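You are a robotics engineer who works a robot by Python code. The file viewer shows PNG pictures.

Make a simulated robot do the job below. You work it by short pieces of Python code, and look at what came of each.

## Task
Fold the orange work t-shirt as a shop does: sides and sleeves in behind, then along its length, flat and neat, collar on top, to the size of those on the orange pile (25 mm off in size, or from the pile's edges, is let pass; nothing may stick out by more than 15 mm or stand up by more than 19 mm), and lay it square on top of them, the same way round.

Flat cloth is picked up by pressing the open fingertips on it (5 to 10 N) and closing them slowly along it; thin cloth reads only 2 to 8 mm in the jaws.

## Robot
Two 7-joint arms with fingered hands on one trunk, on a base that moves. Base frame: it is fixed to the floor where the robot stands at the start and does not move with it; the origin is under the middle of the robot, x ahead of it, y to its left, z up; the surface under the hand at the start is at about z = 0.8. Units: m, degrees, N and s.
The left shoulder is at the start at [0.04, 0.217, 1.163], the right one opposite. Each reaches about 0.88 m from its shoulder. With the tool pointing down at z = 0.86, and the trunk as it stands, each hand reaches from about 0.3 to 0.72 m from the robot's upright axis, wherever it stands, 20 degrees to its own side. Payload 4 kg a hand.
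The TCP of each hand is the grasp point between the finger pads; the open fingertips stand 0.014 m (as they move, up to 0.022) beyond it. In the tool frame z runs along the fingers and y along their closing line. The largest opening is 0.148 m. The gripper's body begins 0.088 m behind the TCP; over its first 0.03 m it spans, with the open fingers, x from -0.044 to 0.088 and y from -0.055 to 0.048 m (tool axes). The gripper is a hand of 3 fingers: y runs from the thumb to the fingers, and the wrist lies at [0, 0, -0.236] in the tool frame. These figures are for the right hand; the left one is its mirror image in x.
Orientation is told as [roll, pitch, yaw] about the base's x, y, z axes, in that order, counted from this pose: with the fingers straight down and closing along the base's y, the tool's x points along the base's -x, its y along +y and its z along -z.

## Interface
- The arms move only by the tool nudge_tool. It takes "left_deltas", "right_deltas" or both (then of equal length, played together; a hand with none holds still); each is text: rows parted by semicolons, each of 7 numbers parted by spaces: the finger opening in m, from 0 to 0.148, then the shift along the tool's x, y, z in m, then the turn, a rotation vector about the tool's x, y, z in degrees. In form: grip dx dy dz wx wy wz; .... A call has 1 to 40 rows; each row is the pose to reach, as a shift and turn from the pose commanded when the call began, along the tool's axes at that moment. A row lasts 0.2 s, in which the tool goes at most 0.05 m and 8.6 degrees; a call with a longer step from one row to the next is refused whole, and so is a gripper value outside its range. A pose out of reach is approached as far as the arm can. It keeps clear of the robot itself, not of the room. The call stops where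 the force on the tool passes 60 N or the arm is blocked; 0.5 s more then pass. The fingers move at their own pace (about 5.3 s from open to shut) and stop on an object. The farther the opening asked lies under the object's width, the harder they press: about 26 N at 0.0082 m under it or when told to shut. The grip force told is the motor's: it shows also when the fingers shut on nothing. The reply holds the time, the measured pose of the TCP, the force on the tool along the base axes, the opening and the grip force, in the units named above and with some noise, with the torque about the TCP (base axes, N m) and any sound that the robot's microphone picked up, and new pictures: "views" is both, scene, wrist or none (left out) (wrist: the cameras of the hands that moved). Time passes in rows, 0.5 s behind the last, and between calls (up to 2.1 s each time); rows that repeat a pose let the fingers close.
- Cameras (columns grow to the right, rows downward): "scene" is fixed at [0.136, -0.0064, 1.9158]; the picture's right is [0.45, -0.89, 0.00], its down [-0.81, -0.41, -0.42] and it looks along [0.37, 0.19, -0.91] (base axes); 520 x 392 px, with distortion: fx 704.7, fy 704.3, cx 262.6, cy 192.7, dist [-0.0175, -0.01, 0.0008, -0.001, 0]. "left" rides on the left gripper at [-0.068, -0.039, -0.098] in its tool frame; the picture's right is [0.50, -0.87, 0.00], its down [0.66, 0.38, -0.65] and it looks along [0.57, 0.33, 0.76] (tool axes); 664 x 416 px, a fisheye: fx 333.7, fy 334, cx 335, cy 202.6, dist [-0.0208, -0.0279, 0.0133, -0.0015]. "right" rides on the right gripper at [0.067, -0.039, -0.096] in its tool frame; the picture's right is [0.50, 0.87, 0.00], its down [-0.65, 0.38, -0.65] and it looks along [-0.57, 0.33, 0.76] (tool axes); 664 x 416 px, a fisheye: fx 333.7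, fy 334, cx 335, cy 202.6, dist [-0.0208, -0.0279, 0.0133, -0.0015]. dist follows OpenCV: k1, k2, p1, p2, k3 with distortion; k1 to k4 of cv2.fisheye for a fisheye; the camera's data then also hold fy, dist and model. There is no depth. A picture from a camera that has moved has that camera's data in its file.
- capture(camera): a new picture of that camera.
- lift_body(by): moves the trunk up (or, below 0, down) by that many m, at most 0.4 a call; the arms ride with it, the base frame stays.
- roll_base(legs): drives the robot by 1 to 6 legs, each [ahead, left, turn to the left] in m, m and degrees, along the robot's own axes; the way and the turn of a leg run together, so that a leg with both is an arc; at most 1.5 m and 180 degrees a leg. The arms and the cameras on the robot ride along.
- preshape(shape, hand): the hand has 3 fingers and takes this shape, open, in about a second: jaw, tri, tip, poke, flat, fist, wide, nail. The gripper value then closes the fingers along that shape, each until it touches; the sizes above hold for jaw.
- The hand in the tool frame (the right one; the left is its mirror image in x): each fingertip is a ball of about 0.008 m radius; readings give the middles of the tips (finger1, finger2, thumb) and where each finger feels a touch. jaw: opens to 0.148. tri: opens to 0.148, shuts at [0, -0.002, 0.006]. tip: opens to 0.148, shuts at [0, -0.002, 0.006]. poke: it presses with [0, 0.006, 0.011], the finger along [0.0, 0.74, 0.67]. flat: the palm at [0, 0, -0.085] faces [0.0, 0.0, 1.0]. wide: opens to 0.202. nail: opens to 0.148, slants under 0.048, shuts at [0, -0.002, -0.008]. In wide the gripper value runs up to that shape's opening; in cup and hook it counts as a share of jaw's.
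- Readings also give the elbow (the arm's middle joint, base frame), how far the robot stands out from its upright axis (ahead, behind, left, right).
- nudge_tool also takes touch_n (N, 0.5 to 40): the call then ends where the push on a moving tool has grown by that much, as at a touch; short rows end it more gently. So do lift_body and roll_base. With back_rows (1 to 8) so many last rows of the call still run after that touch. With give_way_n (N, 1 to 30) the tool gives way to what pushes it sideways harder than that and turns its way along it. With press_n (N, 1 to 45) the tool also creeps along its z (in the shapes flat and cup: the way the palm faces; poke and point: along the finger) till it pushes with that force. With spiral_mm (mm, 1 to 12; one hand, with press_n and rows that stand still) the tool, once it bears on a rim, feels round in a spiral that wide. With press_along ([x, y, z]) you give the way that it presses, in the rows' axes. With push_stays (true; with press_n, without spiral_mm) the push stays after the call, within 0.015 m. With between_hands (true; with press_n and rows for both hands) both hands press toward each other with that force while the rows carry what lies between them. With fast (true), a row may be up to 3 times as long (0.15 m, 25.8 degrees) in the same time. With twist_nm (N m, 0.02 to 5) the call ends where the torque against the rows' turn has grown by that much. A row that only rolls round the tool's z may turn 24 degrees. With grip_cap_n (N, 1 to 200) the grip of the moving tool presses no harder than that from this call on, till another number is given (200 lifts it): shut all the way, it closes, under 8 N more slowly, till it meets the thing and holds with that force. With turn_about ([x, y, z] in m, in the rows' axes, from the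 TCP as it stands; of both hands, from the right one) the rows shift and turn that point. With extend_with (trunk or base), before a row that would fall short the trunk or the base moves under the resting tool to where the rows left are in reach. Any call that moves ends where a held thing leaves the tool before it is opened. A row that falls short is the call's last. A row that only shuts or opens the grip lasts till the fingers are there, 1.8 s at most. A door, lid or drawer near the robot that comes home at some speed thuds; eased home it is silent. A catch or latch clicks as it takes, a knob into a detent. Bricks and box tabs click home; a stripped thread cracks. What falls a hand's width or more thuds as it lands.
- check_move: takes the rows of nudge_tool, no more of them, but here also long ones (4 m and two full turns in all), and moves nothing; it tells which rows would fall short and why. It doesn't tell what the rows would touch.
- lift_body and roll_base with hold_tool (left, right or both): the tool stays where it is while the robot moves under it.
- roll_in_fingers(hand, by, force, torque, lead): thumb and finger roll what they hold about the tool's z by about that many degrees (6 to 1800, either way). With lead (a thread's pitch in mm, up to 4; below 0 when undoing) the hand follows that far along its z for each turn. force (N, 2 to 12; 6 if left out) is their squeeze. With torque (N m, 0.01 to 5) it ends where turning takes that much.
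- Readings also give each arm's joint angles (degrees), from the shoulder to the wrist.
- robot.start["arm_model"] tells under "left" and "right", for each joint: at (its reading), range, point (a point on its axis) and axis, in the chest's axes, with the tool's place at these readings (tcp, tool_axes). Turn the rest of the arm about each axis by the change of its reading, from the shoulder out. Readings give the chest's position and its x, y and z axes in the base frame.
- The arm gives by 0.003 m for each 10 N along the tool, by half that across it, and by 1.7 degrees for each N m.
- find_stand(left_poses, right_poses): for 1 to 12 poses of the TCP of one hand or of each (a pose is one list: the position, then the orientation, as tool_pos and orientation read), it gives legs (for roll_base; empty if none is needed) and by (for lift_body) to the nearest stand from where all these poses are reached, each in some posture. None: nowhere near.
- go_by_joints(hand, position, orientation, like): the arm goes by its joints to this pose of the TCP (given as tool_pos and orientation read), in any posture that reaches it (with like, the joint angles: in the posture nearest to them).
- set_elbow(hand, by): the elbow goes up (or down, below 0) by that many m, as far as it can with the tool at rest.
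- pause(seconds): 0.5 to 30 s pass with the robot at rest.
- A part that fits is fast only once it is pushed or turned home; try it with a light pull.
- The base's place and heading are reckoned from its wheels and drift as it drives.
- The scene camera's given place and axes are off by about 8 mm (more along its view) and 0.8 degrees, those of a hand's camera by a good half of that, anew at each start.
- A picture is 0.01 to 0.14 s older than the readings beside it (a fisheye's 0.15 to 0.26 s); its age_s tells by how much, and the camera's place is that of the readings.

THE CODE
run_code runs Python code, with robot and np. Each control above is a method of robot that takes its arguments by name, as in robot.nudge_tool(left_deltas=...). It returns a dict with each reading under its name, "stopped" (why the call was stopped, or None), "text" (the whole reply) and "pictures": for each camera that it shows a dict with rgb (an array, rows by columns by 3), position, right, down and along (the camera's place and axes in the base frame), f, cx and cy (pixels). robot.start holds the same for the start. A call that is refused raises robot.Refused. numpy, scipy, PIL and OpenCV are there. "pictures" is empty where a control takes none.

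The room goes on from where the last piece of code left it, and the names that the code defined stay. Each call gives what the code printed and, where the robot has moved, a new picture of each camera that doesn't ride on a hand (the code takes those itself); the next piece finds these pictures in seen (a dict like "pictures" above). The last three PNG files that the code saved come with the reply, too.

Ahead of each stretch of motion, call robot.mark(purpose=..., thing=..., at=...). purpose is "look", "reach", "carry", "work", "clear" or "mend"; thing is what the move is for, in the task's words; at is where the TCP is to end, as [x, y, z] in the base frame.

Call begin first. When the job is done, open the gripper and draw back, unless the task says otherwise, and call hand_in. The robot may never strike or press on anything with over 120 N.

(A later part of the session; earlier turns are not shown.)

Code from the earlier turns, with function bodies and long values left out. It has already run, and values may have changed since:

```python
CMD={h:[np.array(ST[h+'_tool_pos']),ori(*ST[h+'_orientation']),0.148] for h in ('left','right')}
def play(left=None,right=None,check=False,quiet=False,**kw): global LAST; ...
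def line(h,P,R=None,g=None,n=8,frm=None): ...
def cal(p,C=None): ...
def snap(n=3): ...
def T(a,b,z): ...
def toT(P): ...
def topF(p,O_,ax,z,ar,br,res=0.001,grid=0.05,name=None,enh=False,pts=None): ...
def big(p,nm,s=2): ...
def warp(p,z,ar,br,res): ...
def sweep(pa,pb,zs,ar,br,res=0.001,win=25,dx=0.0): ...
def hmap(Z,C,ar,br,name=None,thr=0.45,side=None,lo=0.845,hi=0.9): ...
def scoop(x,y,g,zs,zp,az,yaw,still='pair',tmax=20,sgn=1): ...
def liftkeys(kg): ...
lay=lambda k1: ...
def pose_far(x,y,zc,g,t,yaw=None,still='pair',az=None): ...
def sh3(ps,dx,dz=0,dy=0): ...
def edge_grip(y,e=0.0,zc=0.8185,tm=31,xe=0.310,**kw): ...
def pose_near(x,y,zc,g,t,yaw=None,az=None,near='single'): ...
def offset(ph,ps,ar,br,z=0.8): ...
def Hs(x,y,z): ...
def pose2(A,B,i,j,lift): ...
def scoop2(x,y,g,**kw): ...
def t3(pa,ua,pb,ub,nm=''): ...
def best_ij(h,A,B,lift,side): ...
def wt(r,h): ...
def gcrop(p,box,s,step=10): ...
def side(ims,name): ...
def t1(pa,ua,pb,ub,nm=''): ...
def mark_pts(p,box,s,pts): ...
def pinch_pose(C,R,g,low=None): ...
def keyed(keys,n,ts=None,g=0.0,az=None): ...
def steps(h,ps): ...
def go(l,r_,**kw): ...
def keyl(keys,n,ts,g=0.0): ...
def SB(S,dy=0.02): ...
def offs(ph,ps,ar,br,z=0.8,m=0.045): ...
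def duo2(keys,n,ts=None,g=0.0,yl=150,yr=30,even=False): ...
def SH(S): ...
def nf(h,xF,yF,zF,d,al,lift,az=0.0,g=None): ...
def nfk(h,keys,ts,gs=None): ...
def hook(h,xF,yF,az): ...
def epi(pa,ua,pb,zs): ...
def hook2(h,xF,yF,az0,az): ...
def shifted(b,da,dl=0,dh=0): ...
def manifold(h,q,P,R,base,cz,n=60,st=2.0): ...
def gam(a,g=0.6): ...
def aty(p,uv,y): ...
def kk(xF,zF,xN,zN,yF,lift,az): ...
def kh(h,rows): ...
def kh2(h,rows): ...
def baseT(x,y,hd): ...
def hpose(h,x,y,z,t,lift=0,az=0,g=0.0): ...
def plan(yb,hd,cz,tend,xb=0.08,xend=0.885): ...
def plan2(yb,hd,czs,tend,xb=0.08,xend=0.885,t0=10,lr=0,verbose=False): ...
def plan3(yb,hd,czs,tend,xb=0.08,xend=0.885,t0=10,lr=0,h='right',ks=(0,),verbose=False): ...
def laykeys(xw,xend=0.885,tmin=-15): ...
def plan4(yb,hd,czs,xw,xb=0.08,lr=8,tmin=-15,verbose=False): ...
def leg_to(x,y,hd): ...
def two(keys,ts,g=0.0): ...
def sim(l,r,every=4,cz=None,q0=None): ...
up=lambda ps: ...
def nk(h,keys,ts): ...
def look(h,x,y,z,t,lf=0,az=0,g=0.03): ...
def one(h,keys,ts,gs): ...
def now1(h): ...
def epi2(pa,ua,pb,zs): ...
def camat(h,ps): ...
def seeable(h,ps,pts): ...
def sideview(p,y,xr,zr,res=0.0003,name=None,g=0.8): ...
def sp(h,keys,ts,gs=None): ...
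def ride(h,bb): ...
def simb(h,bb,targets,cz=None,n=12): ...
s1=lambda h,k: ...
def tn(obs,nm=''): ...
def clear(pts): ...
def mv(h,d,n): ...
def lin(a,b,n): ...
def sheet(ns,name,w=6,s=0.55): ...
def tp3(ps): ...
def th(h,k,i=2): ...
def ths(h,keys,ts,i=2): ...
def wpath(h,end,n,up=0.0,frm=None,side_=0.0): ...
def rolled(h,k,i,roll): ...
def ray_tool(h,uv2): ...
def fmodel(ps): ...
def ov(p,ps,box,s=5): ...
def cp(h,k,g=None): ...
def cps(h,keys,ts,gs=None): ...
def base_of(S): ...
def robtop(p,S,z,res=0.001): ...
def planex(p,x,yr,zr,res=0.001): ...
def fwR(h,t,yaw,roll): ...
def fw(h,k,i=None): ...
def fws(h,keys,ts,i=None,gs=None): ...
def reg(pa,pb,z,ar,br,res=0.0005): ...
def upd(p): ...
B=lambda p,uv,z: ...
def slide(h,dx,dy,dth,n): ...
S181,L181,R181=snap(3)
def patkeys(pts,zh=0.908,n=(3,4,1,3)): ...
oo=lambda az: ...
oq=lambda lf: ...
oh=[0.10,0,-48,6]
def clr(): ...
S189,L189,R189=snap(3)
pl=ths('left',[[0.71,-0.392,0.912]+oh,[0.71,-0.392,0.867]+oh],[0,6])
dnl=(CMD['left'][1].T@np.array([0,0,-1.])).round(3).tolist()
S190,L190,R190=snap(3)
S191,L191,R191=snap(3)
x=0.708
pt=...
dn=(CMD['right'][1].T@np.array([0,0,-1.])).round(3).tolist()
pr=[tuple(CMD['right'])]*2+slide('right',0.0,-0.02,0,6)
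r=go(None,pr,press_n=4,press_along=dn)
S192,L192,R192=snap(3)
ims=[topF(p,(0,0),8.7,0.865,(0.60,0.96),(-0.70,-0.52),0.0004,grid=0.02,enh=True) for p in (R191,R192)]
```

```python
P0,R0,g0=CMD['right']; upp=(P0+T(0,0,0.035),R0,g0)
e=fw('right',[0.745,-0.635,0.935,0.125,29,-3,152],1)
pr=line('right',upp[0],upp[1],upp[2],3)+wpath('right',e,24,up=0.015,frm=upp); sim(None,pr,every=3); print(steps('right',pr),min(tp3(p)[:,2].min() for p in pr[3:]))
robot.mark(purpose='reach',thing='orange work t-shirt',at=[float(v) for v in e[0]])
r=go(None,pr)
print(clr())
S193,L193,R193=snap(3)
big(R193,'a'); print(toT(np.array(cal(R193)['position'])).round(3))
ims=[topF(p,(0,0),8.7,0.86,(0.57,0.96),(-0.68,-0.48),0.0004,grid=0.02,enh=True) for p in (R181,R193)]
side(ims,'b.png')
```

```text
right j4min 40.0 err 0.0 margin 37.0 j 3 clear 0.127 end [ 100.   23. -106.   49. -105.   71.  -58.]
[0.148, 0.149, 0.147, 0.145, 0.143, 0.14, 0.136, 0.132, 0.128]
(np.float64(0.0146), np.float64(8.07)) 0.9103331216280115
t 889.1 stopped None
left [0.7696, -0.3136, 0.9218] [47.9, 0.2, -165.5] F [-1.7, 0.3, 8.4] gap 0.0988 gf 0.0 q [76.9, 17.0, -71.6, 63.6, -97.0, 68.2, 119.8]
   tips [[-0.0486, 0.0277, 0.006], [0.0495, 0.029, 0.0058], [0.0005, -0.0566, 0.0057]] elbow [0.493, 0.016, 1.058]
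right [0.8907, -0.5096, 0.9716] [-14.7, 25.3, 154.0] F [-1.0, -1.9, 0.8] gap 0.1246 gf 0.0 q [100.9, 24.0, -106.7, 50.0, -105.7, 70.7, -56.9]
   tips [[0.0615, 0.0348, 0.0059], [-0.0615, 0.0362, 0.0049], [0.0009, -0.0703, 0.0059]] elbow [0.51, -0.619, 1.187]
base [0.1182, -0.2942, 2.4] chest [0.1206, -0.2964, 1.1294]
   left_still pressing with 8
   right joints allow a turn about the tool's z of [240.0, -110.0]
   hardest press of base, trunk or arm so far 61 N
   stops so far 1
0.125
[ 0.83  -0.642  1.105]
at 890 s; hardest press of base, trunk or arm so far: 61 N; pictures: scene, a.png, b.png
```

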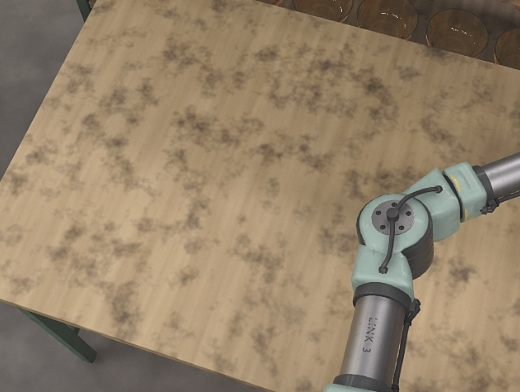

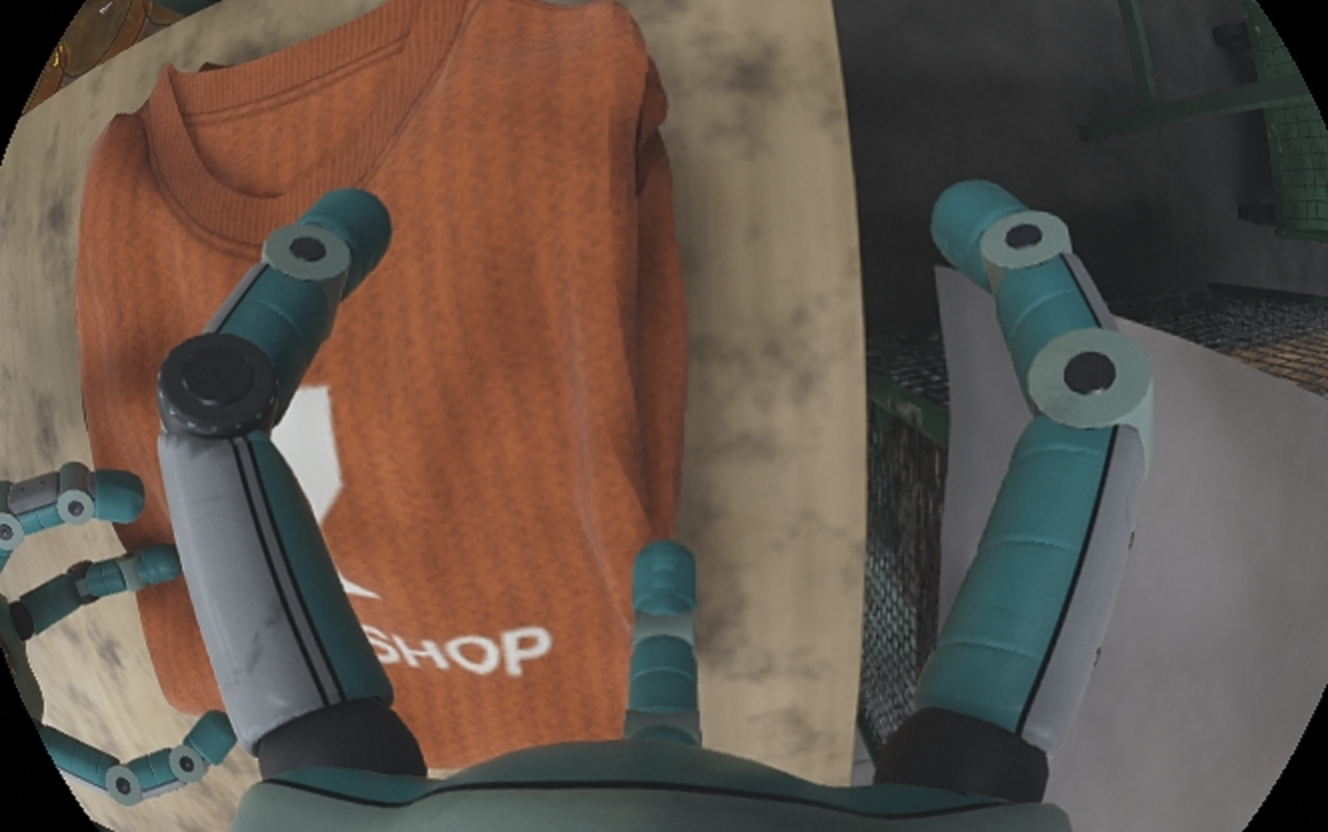

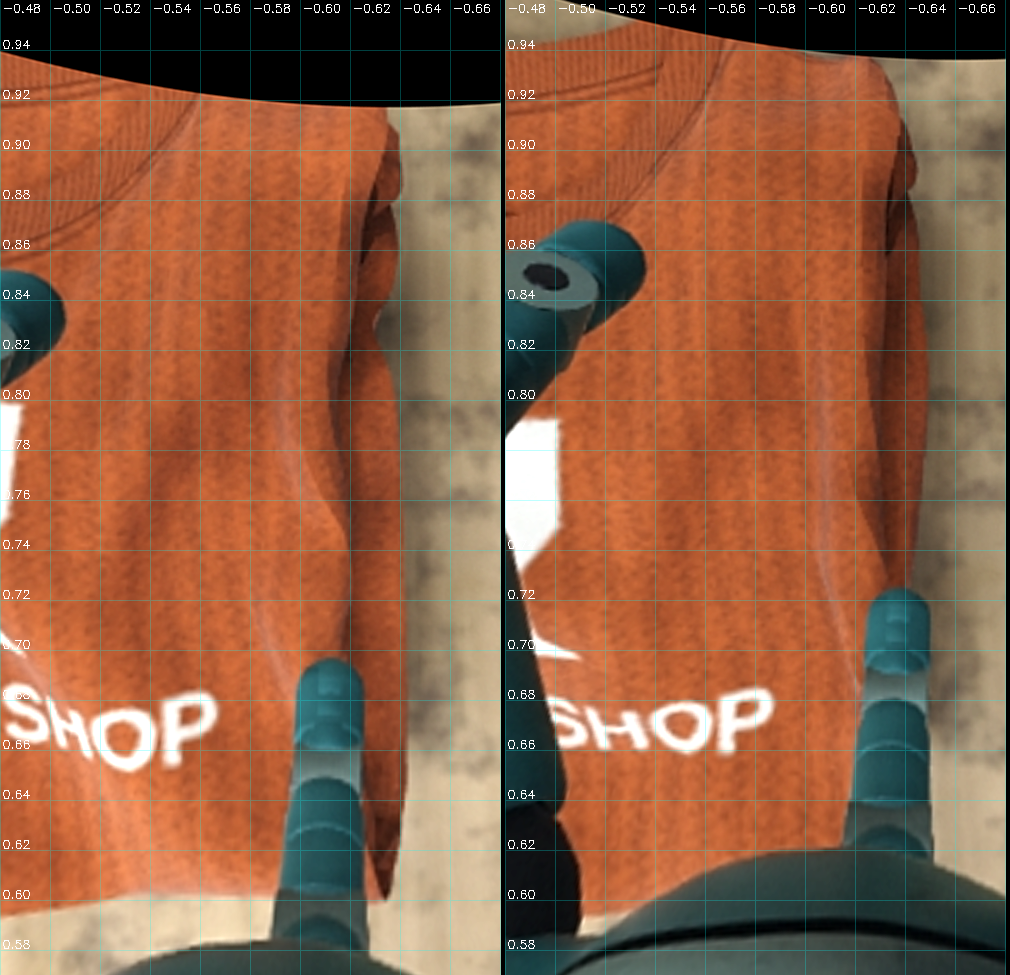

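```python
for xx,tl,yw in ((0.79,38,10),(0.79,40,18),(0.79,36,22),(0.80,42,14),(0.865,54,10),(0.865,52,16),(0.86,54,18)):
    o_=[0.125,tl,yw,152]
    e=fw('right',[xx,-0.645,0.885]+o_,1)
    pr=wpath('right',e,10)+fws('right',[[xx,-0.645,0.885]+o_,[xx,-0.642,0.866]+o_,[xx,-0.597,0.87]+o_],[0,3,12],1)
    f=fmodel(e)[1]; d=toT(f[0])-toT(f[2]); print(xx,tl,yw,(d/np.linalg.norm(d)).round(2)); sim(None,pr,every=4)
```

```text
0.79 38 10 [ 0.61  0.11 -0.79]
right j4min 41.0 err 0.0 margin 39.0 j 4 clear 0.116 end [  91.   21. -101.   47. -104.   54.  -64.]
[0.124, 0.119, 0.116, 0.118, 0.124, 0.137]
0.79 40 18 [ 0.61  0.2  -0.76]
right j4min 42.0 err 0.0 margin 40.0 j 4 clear 0.103 end [ 90.  23. -97.  48. -99.  52. -76.]
[0.123, 0.112, 0.104, 0.106, 0.111, 0.124]
0.79 36 22 [ 0.55  0.22 -0.81]
right j4min 28.0 err 0.0 margin 26.0 j 4 clear 0.122 end [ 89.  18. -96.  37. -94.  59. -91.]
[0.124, 0.122, 0.127, 0.131, 0.134, 0.144]
0.8 42 14 [ 0.65  0.16 -0.74]
right j4min 43.0 err 0.0 margin 41.0 j 4 clear 0.106 end [  89.   23.  -98.   48. -102.   49.  -68.]
[0.123, 0.114, 0.107, 0.109, 0.114, 0.127]
0.865 54 10 [ 0.8   0.14 -0.59]
right j4min 22.0 err 0.0 margin 20.0 j 4 clear 0.123 end [ 85.  16. -92.  33. -99.  35. -70.]
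[0.124, 0.124, 0.135, 0.145, 0.147, 0.154]
0.865 52 16 [ 0.76  0.22 -0.61]
right j4min -63.0 err 0.9695 margin -2175.0 j 4 clear 0.0 end [  880.   771.  -511.  2319.   567. -1366.   786.]
[0.124, 0.127, 0.134, 0.142, 0.142, 0.0]
0.86 54 18 [ 0.77  0.25 -0.59]
right j4min -5374.0 err 1.1419 margin -61550.0 j 3 clear 0.0 end [   615.  -3073.  61696.  -5371.  -6969. -27668.  36621.]
[0.123, 0.119, 0.125, 0.129, 0.022, 0.162]
at 890 s; hardest press of base, trunk or arm so far: 61 N; pictures: none, as the robot has not moved
```

```python
xx=0.795; o_=[0.125,38,16,152]; o_2=[0.125,41,20,152]
e=fw('right',[xx,-0.646,0.885]+o_,1)
pr=wpath('right',e,8,side_=-0.004)
pt=fws('right',[[xx,-0.646,0.885]+o_,[xx,-0.644,0.866]+o_,[xx,-0.630,0.8665]+o_,[xx,-0.612,0.869]+o_2,[xx,-0.596,0.871]+o_2],[0,4,7,11,15],1)
sim(None,pr+pt,every=3)
robot.mark(purpose='work',thing='orange work t-shirt',at=[float(v) for v in pt[-1][0]])
r=go(None,pr,quiet=True); print(clr())
r=go(None,pt,touch_n=6)
print(tp3(CMD['right']).round(3),clr())
S194,L194,R194=snap(3)
big(R194,'a'); big(L194,'c'); print(toT(np.array(cal(R194)['position'])).round(3))
ims=[topF(p,(0,0),8.7,0.86,(0.66,0.98),(-0.68,-0.48),0.0004,grid=0.02,enh=True) for p in (R193,R194)]
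side(ims,'b.png')
```

```text
right j4min 34.0 err 0.0 margin 32.0 j 4 clear 0.118 end [ 89.  23. -96.  46. -97.  52. -80.]
[0.123, 0.118, 0.119, 0.121, 0.123, 0.127, 0.12, 0.126]
0.121
t 895.5 stopped None
left [0.7698, -0.3132, 0.9219] [47.8, 0.1, -165.5] F [-2.4, 0.1, 8.5] gap 0.0988 gf 0.0 q [77.0, 16.9, -71.7, 63.3, -97.0, 68.3, 119.7]
   tips [[-0.0486, 0.0277, 0.006], [0.0495, 0.029, 0.0058], [0.0005, -0.0566, 0.0057]] elbow [0.493, 0.016, 1.059]
right [0.9184, -0.4424, 0.9219] [-21.9, 35.4, 173.9] F [-1.1, -1.9, 0.6] gap 0.1246 gf 0.1 q [89.6, 23.1, -95.7, 47.1, -97.8, 51.7, -79.3]
   tips [[0.0615, 0.0348, 0.0059], [-0.0613, 0.0346, 0.0059], [0.0009, -0.0703, 0.0059]] elbow [0.516, -0.612, 1.124]
base [0.1182, -0.2942, 2.4] chest [0.1203, -0.2963, 1.1294]
   left_still pressing with 8
   right joints allow a turn about the tool's z of [260.0, -90.0]
   hardest press of base, trunk or arm so far 61 N
   stops so far 1
[[ 0.891 -0.622  0.942]
 [ 0.795 -0.596  0.871]
 [ 0.846 -0.508  0.939]] 0.129
[ 0.84  -0.578  1.058]
at 896 s; hardest press of base, trunk or arm so far: 61 N; pictures: scene, a.png, c.png, b.png
```

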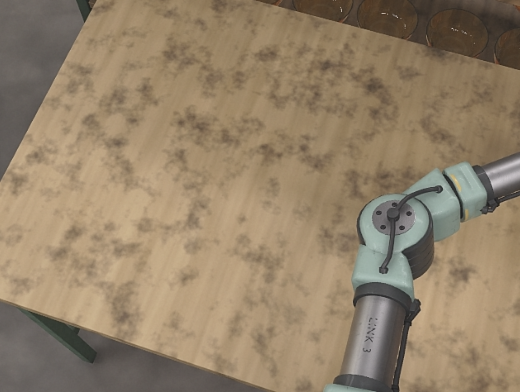

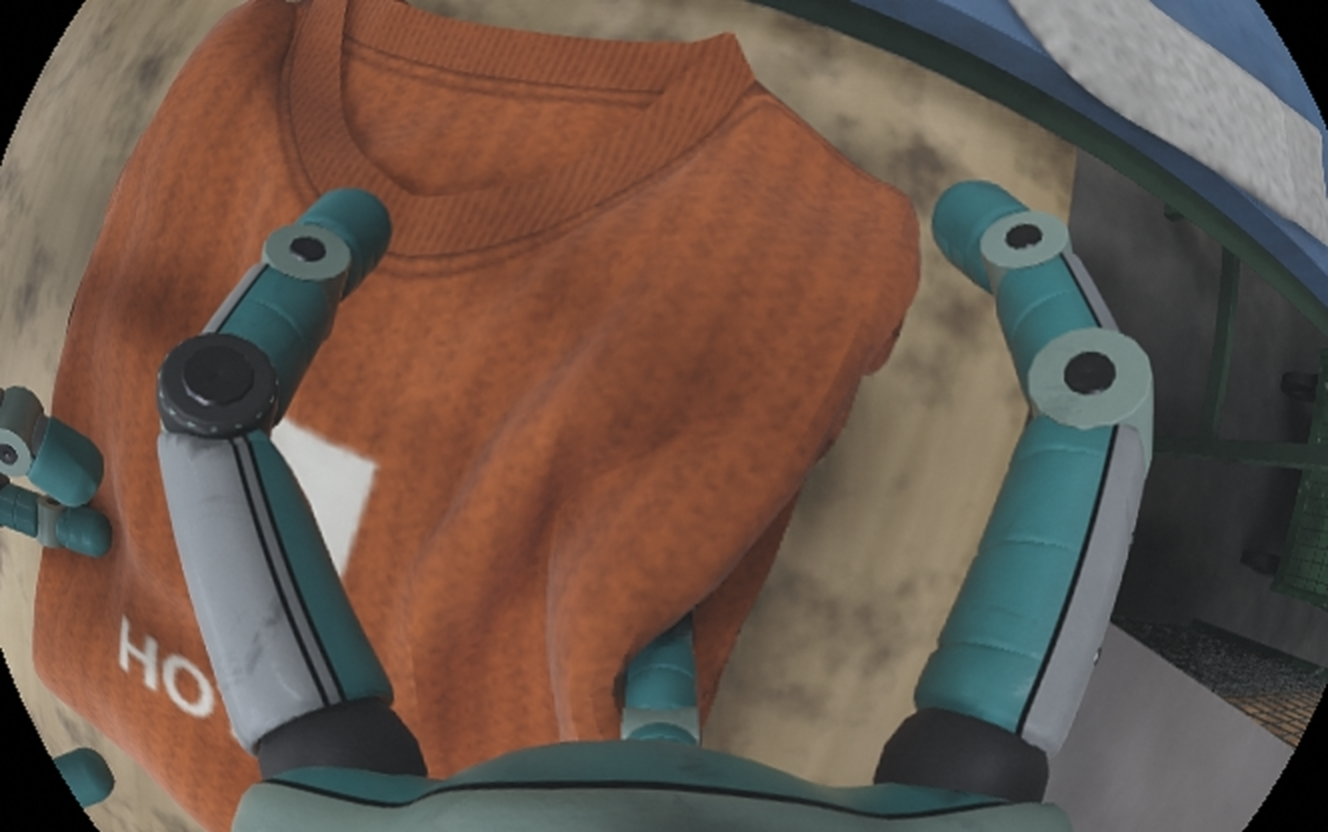

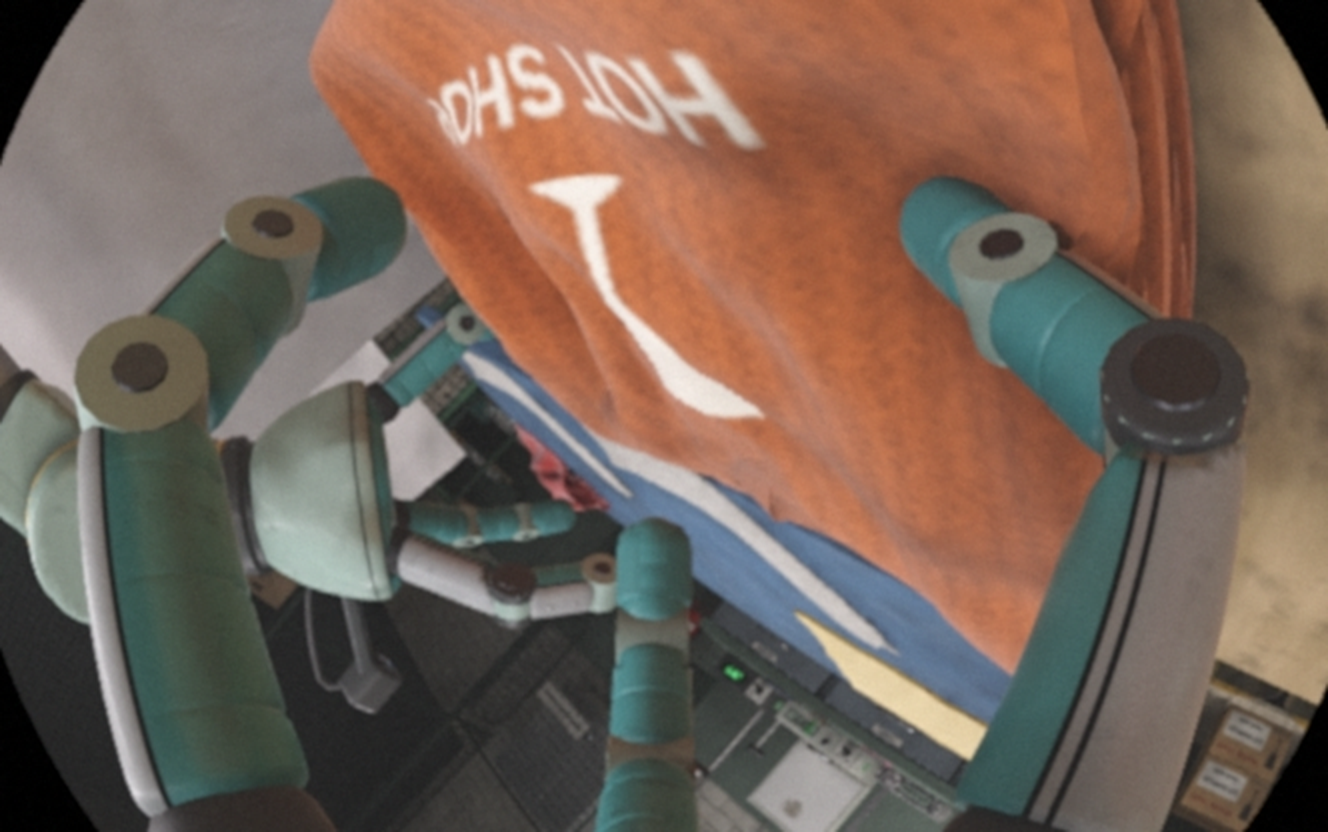

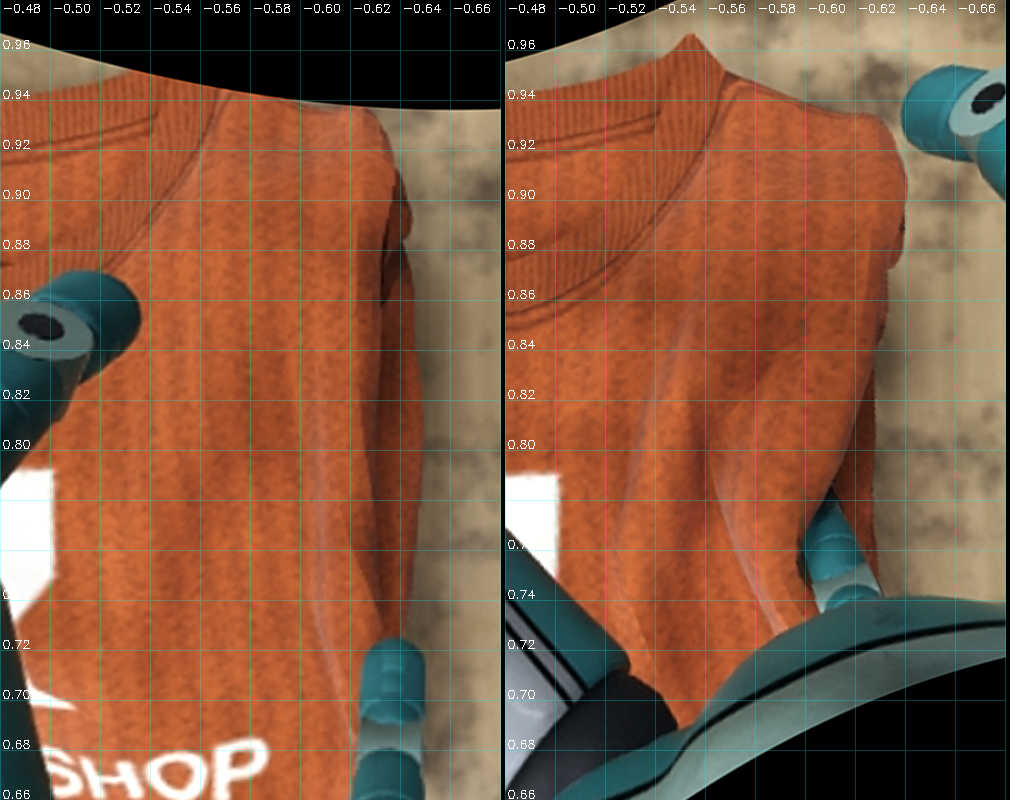

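```python
pt=fws('right',[[xx,-0.596,0.871]+o_2,[xx,-0.596,0.864]+o_2,[xx,-0.596,0.864]+o_2],[0,3,4],1)
robot.mark(purpose='work',thing='orange work t-shirt',at=[float(v) for v in pt[-1][0]])
r=go(None,pt,touch_n=10,quiet=True); print(r['stopped'],r['right_ft_force']); c=tp3(CMD['right'])[1]; print(c.round(3))
pt=fws('right',[list(c)+o_2,[xx,-0.597,0.878]+o_2,[xx,-0.62,0.881]+o_,[xx-0.004,-0.648,0.884,0.125,37,10,152],[0.785,-0.645,0.925,0.125,35,2,152]],[0,3,6,10,14],1); sim(None,pt,every=2)
robot.mark(purpose='clear',thing='orange work t-shirt',at=[float(v) for v in pt[-1][0]])
r=go(None,pt,quiet=True); print(clr())
S195,L195,R195=snap(3)
big(R195,'a'); big(L195,'c'); print(toT(np.array(cal(R195)['position'])).round(3))
ims=[topF(p,(0,0),8.7,0.86,(0.62,0.98),(-0.68,-0.48),0.0004,grid=0.02,enh=True) for p in (R193,R195)]
side(ims,'b.png')
```

```text
None [-3.2, -2.5, 8.6]
[ 0.793 -0.597  0.868]
right j4min 37.0 err 0.0 margin 35.0 j 4 clear 0.121 end [  96.   21. -102.   38. -102.   63.  -68.]
[0.127, 0.127, 0.13, 0.129, 0.122, 0.123, 0.127]
0.13
[ 0.852 -0.643  1.101]
at 900 s; hardest press of base, trunk or arm so far: 61 N; pictures: scene, a.png, c.png, b.png
```

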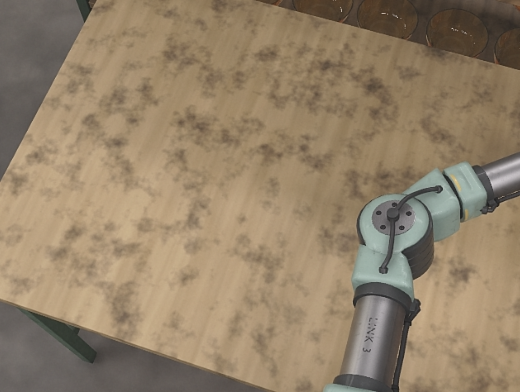

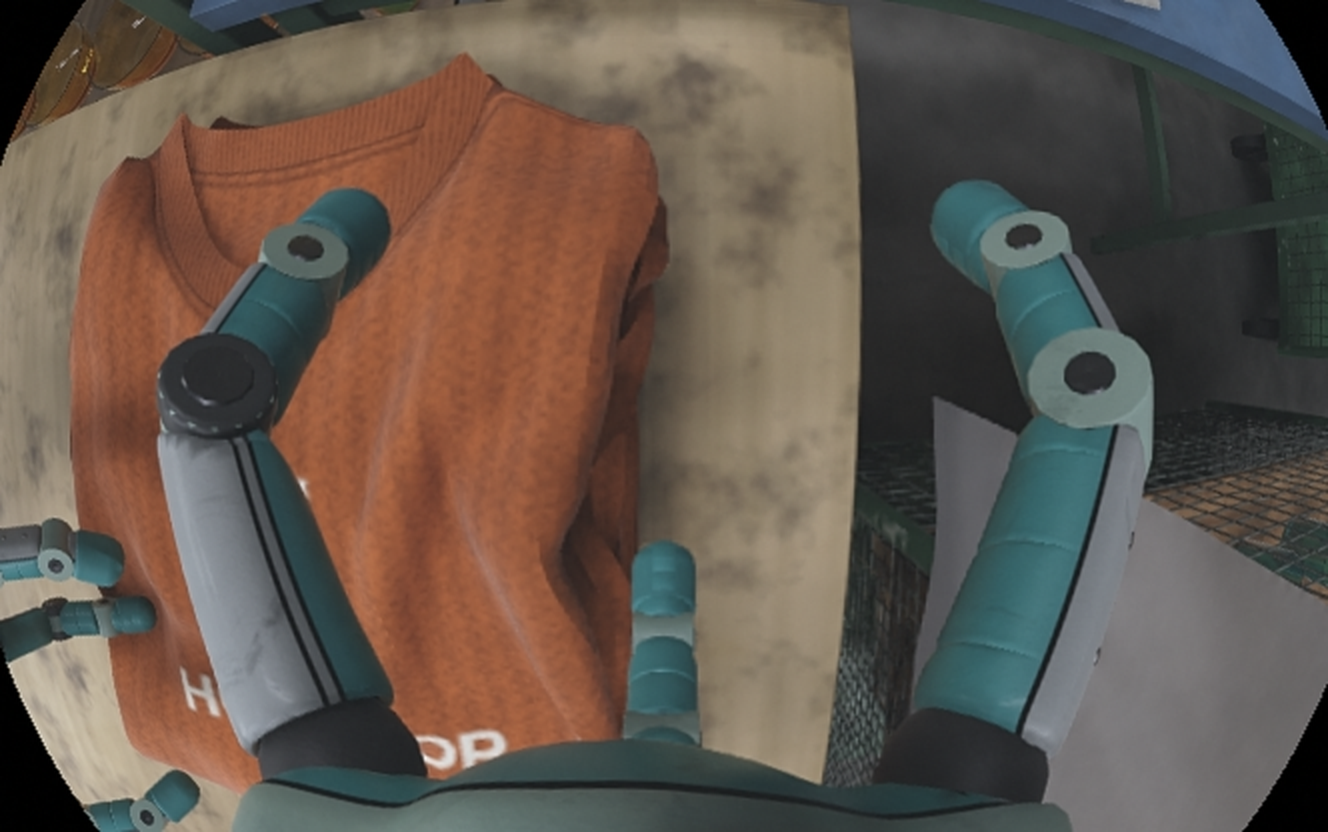

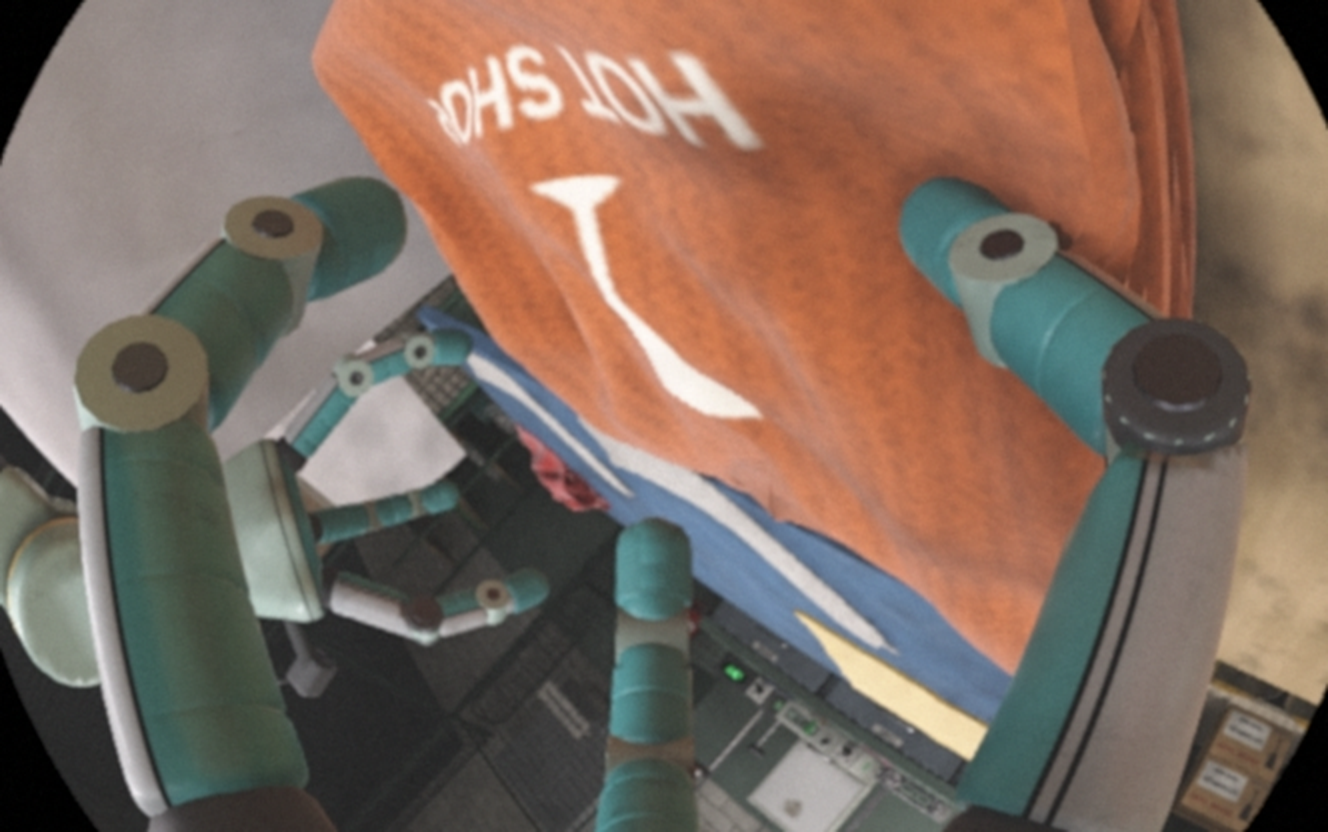

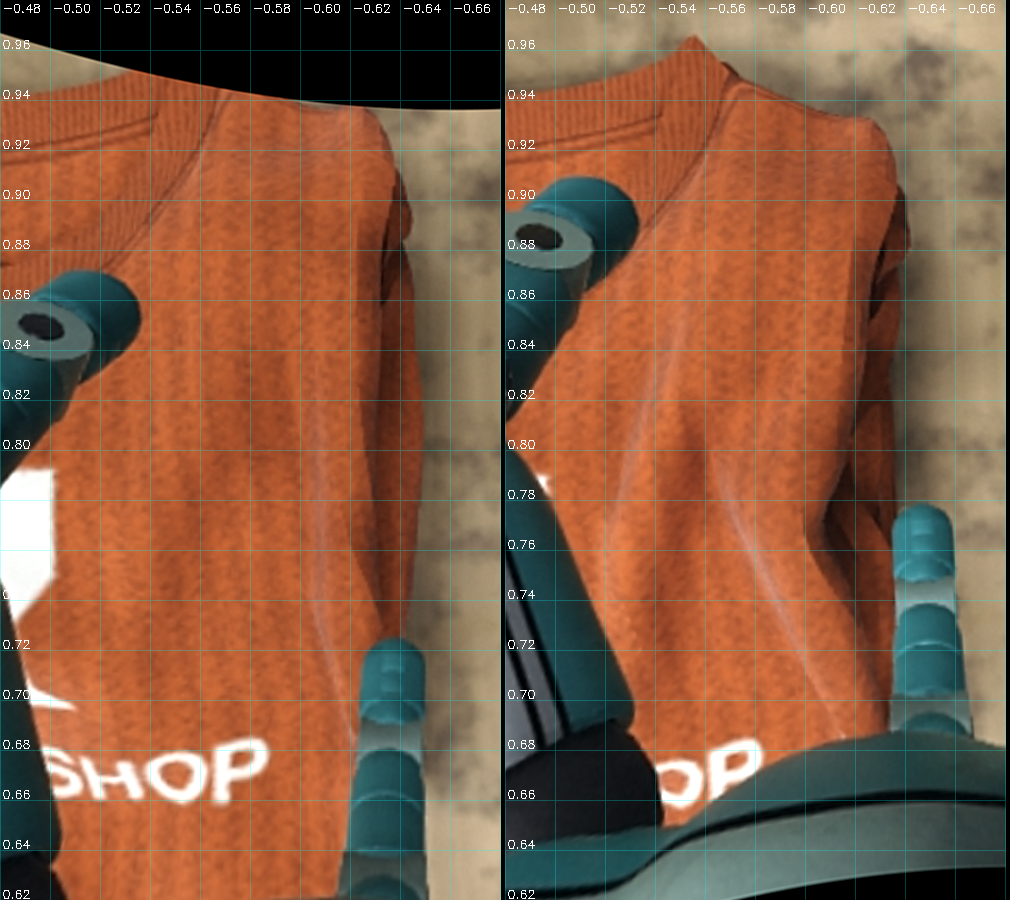

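```python
o_=[0.125,33,0,152]
pt=fws('right',[[0.785,-0.645,0.925,0.125,35,2,152],[0.775,-0.60,0.928]+o_,[0.768,-0.570,0.912]+o_,[0.766,-0.570,0.884]+o_,[0.766,-0.585,0.882]+o_,[0.766,-0.598,0.882]+o_],[0,3,6,10,13,16],1); sim(None,pt,every=3)
robot.mark(purpose='work',thing='orange work t-shirt',at=[float(v) for v in pt[-1][0]])
r=go(None,pt)
S196,L196,R196=snap(3)
big(R196,'a'); big(L196,'c'); print(toT(np.array(cal(R196)['position'])).round(3))
ims=[topF(p,(0,0),8.7,0.875,(0.62,0.98),(-0.68,-0.48),0.0004,grid=0.02,enh=True) for p in (R195,R196)]
side(ims,'b.png')
```

```text
right j4min 40.0 err 0.0 margin 38.0 j 4 clear 0.141 end [  95.   21. -106.   50. -108.   61.  -51.]
[0.141, 0.157, 0.157, 0.155, 0.148, 0.142]
t 904.1 stopped None
left [0.7699, -0.3131, 0.9217] [47.9, 0.1, -165.5] F [-2.0, -0.3, 8.3] gap 0.0986 gf 0.1 q [77.0, 16.9, -71.7, 63.4, -97.0, 68.3, 119.7]
   tips [[-0.0486, 0.0277, 0.006], [0.0495, 0.029, 0.0058], [0.0005, -0.0566, 0.0057]] elbow [0.493, 0.016, 1.059]
right [0.9019, -0.4637, 0.9262] [-17.2, 29.0, 156.4] F [-0.9, -1.5, 1.2] gap 0.1249 gf 0.1 q [95.7, 21.5, -105.9, 52.2, -109.3, 60.9, -49.4]
   tips [[0.0615, 0.0348, 0.0059], [-0.0612, 0.035, 0.0057], [0.0009, -0.0703, 0.0059]] elbow [0.518, -0.603, 1.157]
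base [0.1182, -0.2942, 2.4] chest [0.1203, -0.2962, 1.1294]
   left_still pressing with 8
   right joints allow a turn about the tool's z of [230.0, -120.0]
   hardest press of base, trunk or arm so far 61 N
   stops so far 1
[ 0.838 -0.597  1.061]
at 905 s; hardest press of base, trunk or arm so far: 61 N; pictures: scene, a.png, c.png, b.png
```

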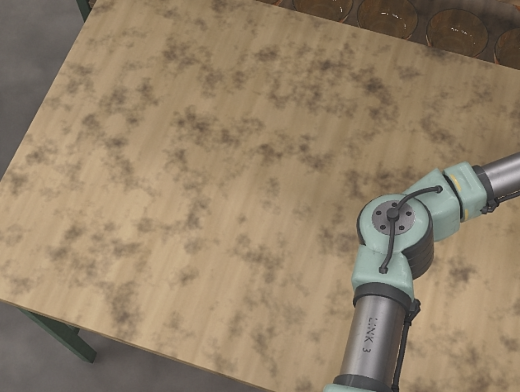

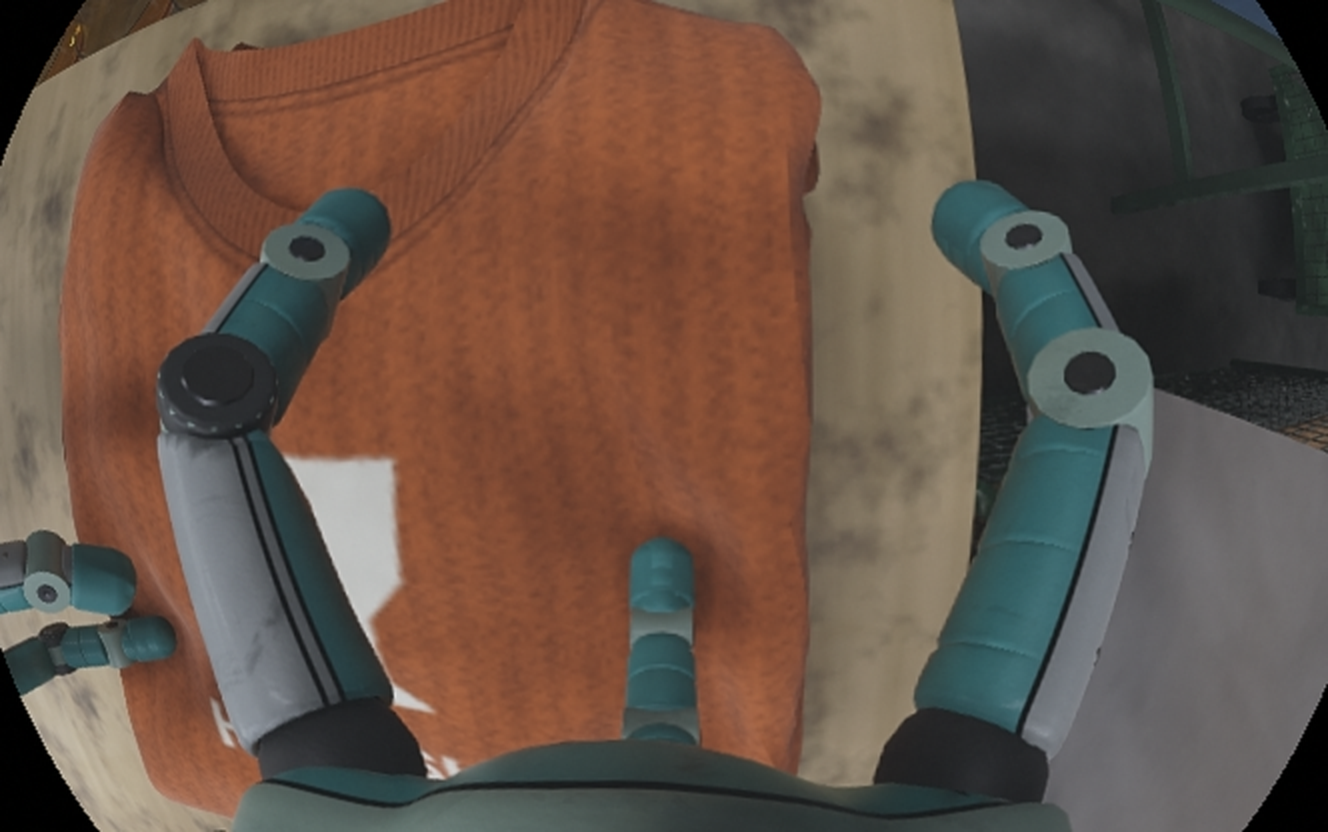

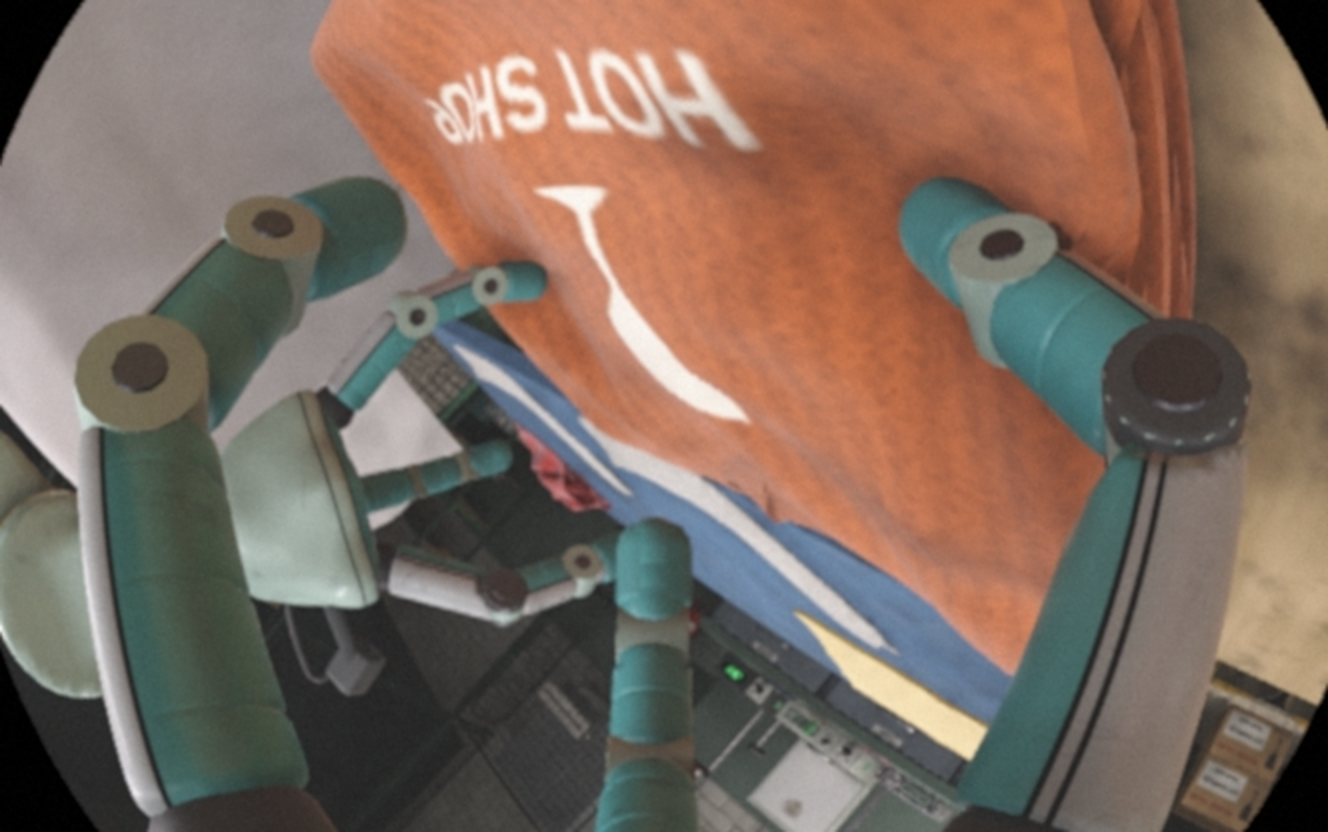

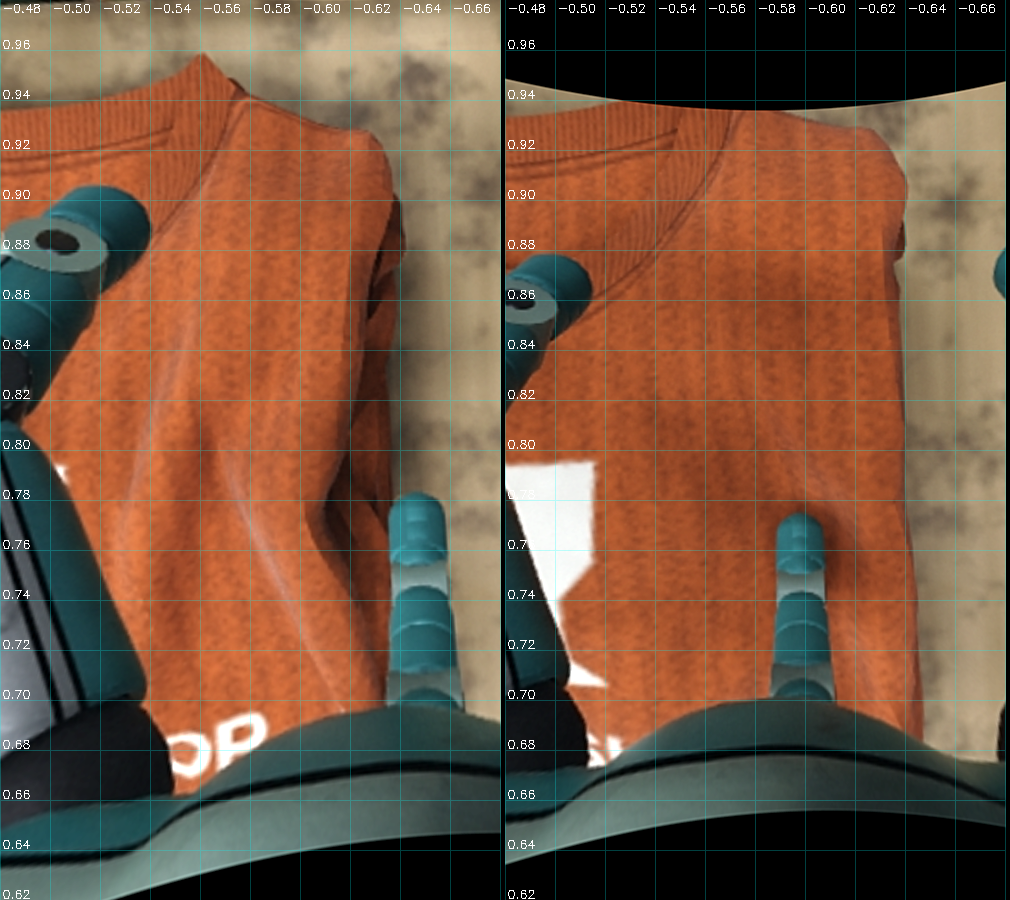

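```python
oo=lambda tl,yw:[0.125,tl,yw,152]
k,t=patkeys([(0.835,-0.612,0.870,oo(47,2)),(0.775,-0.615,0.871,oo(34,0)),(0.70,-0.615,0.871,oo(20,-4))],zh=0.908,n=(4,3,1,3))
keys=[[0.766,-0.598,0.882]+o_,[0.768,-0.598,0.905]+o_]+k; ts=[0,3]+[v+3 for v in t]
pt=fws('right',keys,ts,1); sim(None,pt,every=3); print(len(pt),steps('right',pt))
e=fw('right',[0.715,-0.612,0.94,0.125,24,-18,152],1); p2=wpath('right',e,5,frm=pt[-1]); sim(None,pt+p2,every=4); print(seeable('right',e,[(0.6,-0.645,0.86),(0.92,-0.64,0.86)]))
```

```text
right j4min 40.0 err 0.0 margin 38.0 j 3 clear 0.125 end [ 100.   24. -109.   54. -105.   77.  -56.]
[0.143, 0.147, 0.149, 0.15, 0.149, 0.144, 0.142, 0.142, 0.142, 0.129, 0.125, 0.125]
36 (np.float64(0.0233), np.float64(5.0))
right j4min 40.0 err 0.0 margin 36.0 j 3 clear 0.125 end [ 104.   22. -111.   54. -109.   79.  -41.]
[0.143, 0.149, 0.15, 0.149, 0.143, 0.142, 0.142, 0.127, 0.125, 0.127, 0.135]
([[400.0, 331.0], [289.0, -26.0]], [0.809, -0.642, 1.105], 'lowest tip', np.float64(0.932))
at 905 s; hardest press of base, trunk or arm so far: 61 N; pictures: none, as the robot has not moved
```

```python
P0,R0,g0=CMD['right']; upp=(P0+T(0,0,0.022),R0,g0)
e=fw('right',[0.735,-0.615,0.94,0.125,28,-18,152],1)
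pr=line('right',upp[0],upp[1],upp[2],2)+wpath('right',e,6,frm=upp); sim(None,pr,every=2)
robot.mark(purpose='clear',thing='orange work t-shirt',at=[float(v) for v in e[0]])
r=go(None,pr,quiet=True); print(clr())
S197,L197,R197=snap(4)
big(R197,'a'); big(L197,'c'); print(toT(np.array(cal(R197)['position'])).round(3))
ims=[topF(p,(0,0),8.7,0.86,(0.57,0.97),(-0.68,-0.48),0.0004,grid=0.02,enh=True) for p in (R193,R197)]
side(ims,'b.png')
```

```text
right j4min 50.0 err 0.0 margin 36.0 j 3 clear 0.14 end [ 103.   21. -111.   52. -111.   76.  -39.]
[0.142, 0.142, 0.141, 0.14]
0.137
[ 0.818 -0.641  1.112]
at 908 s; hardest press of base, trunk or arm so far: 61 N; pictures: scene, a.png, c.png, b.png
```

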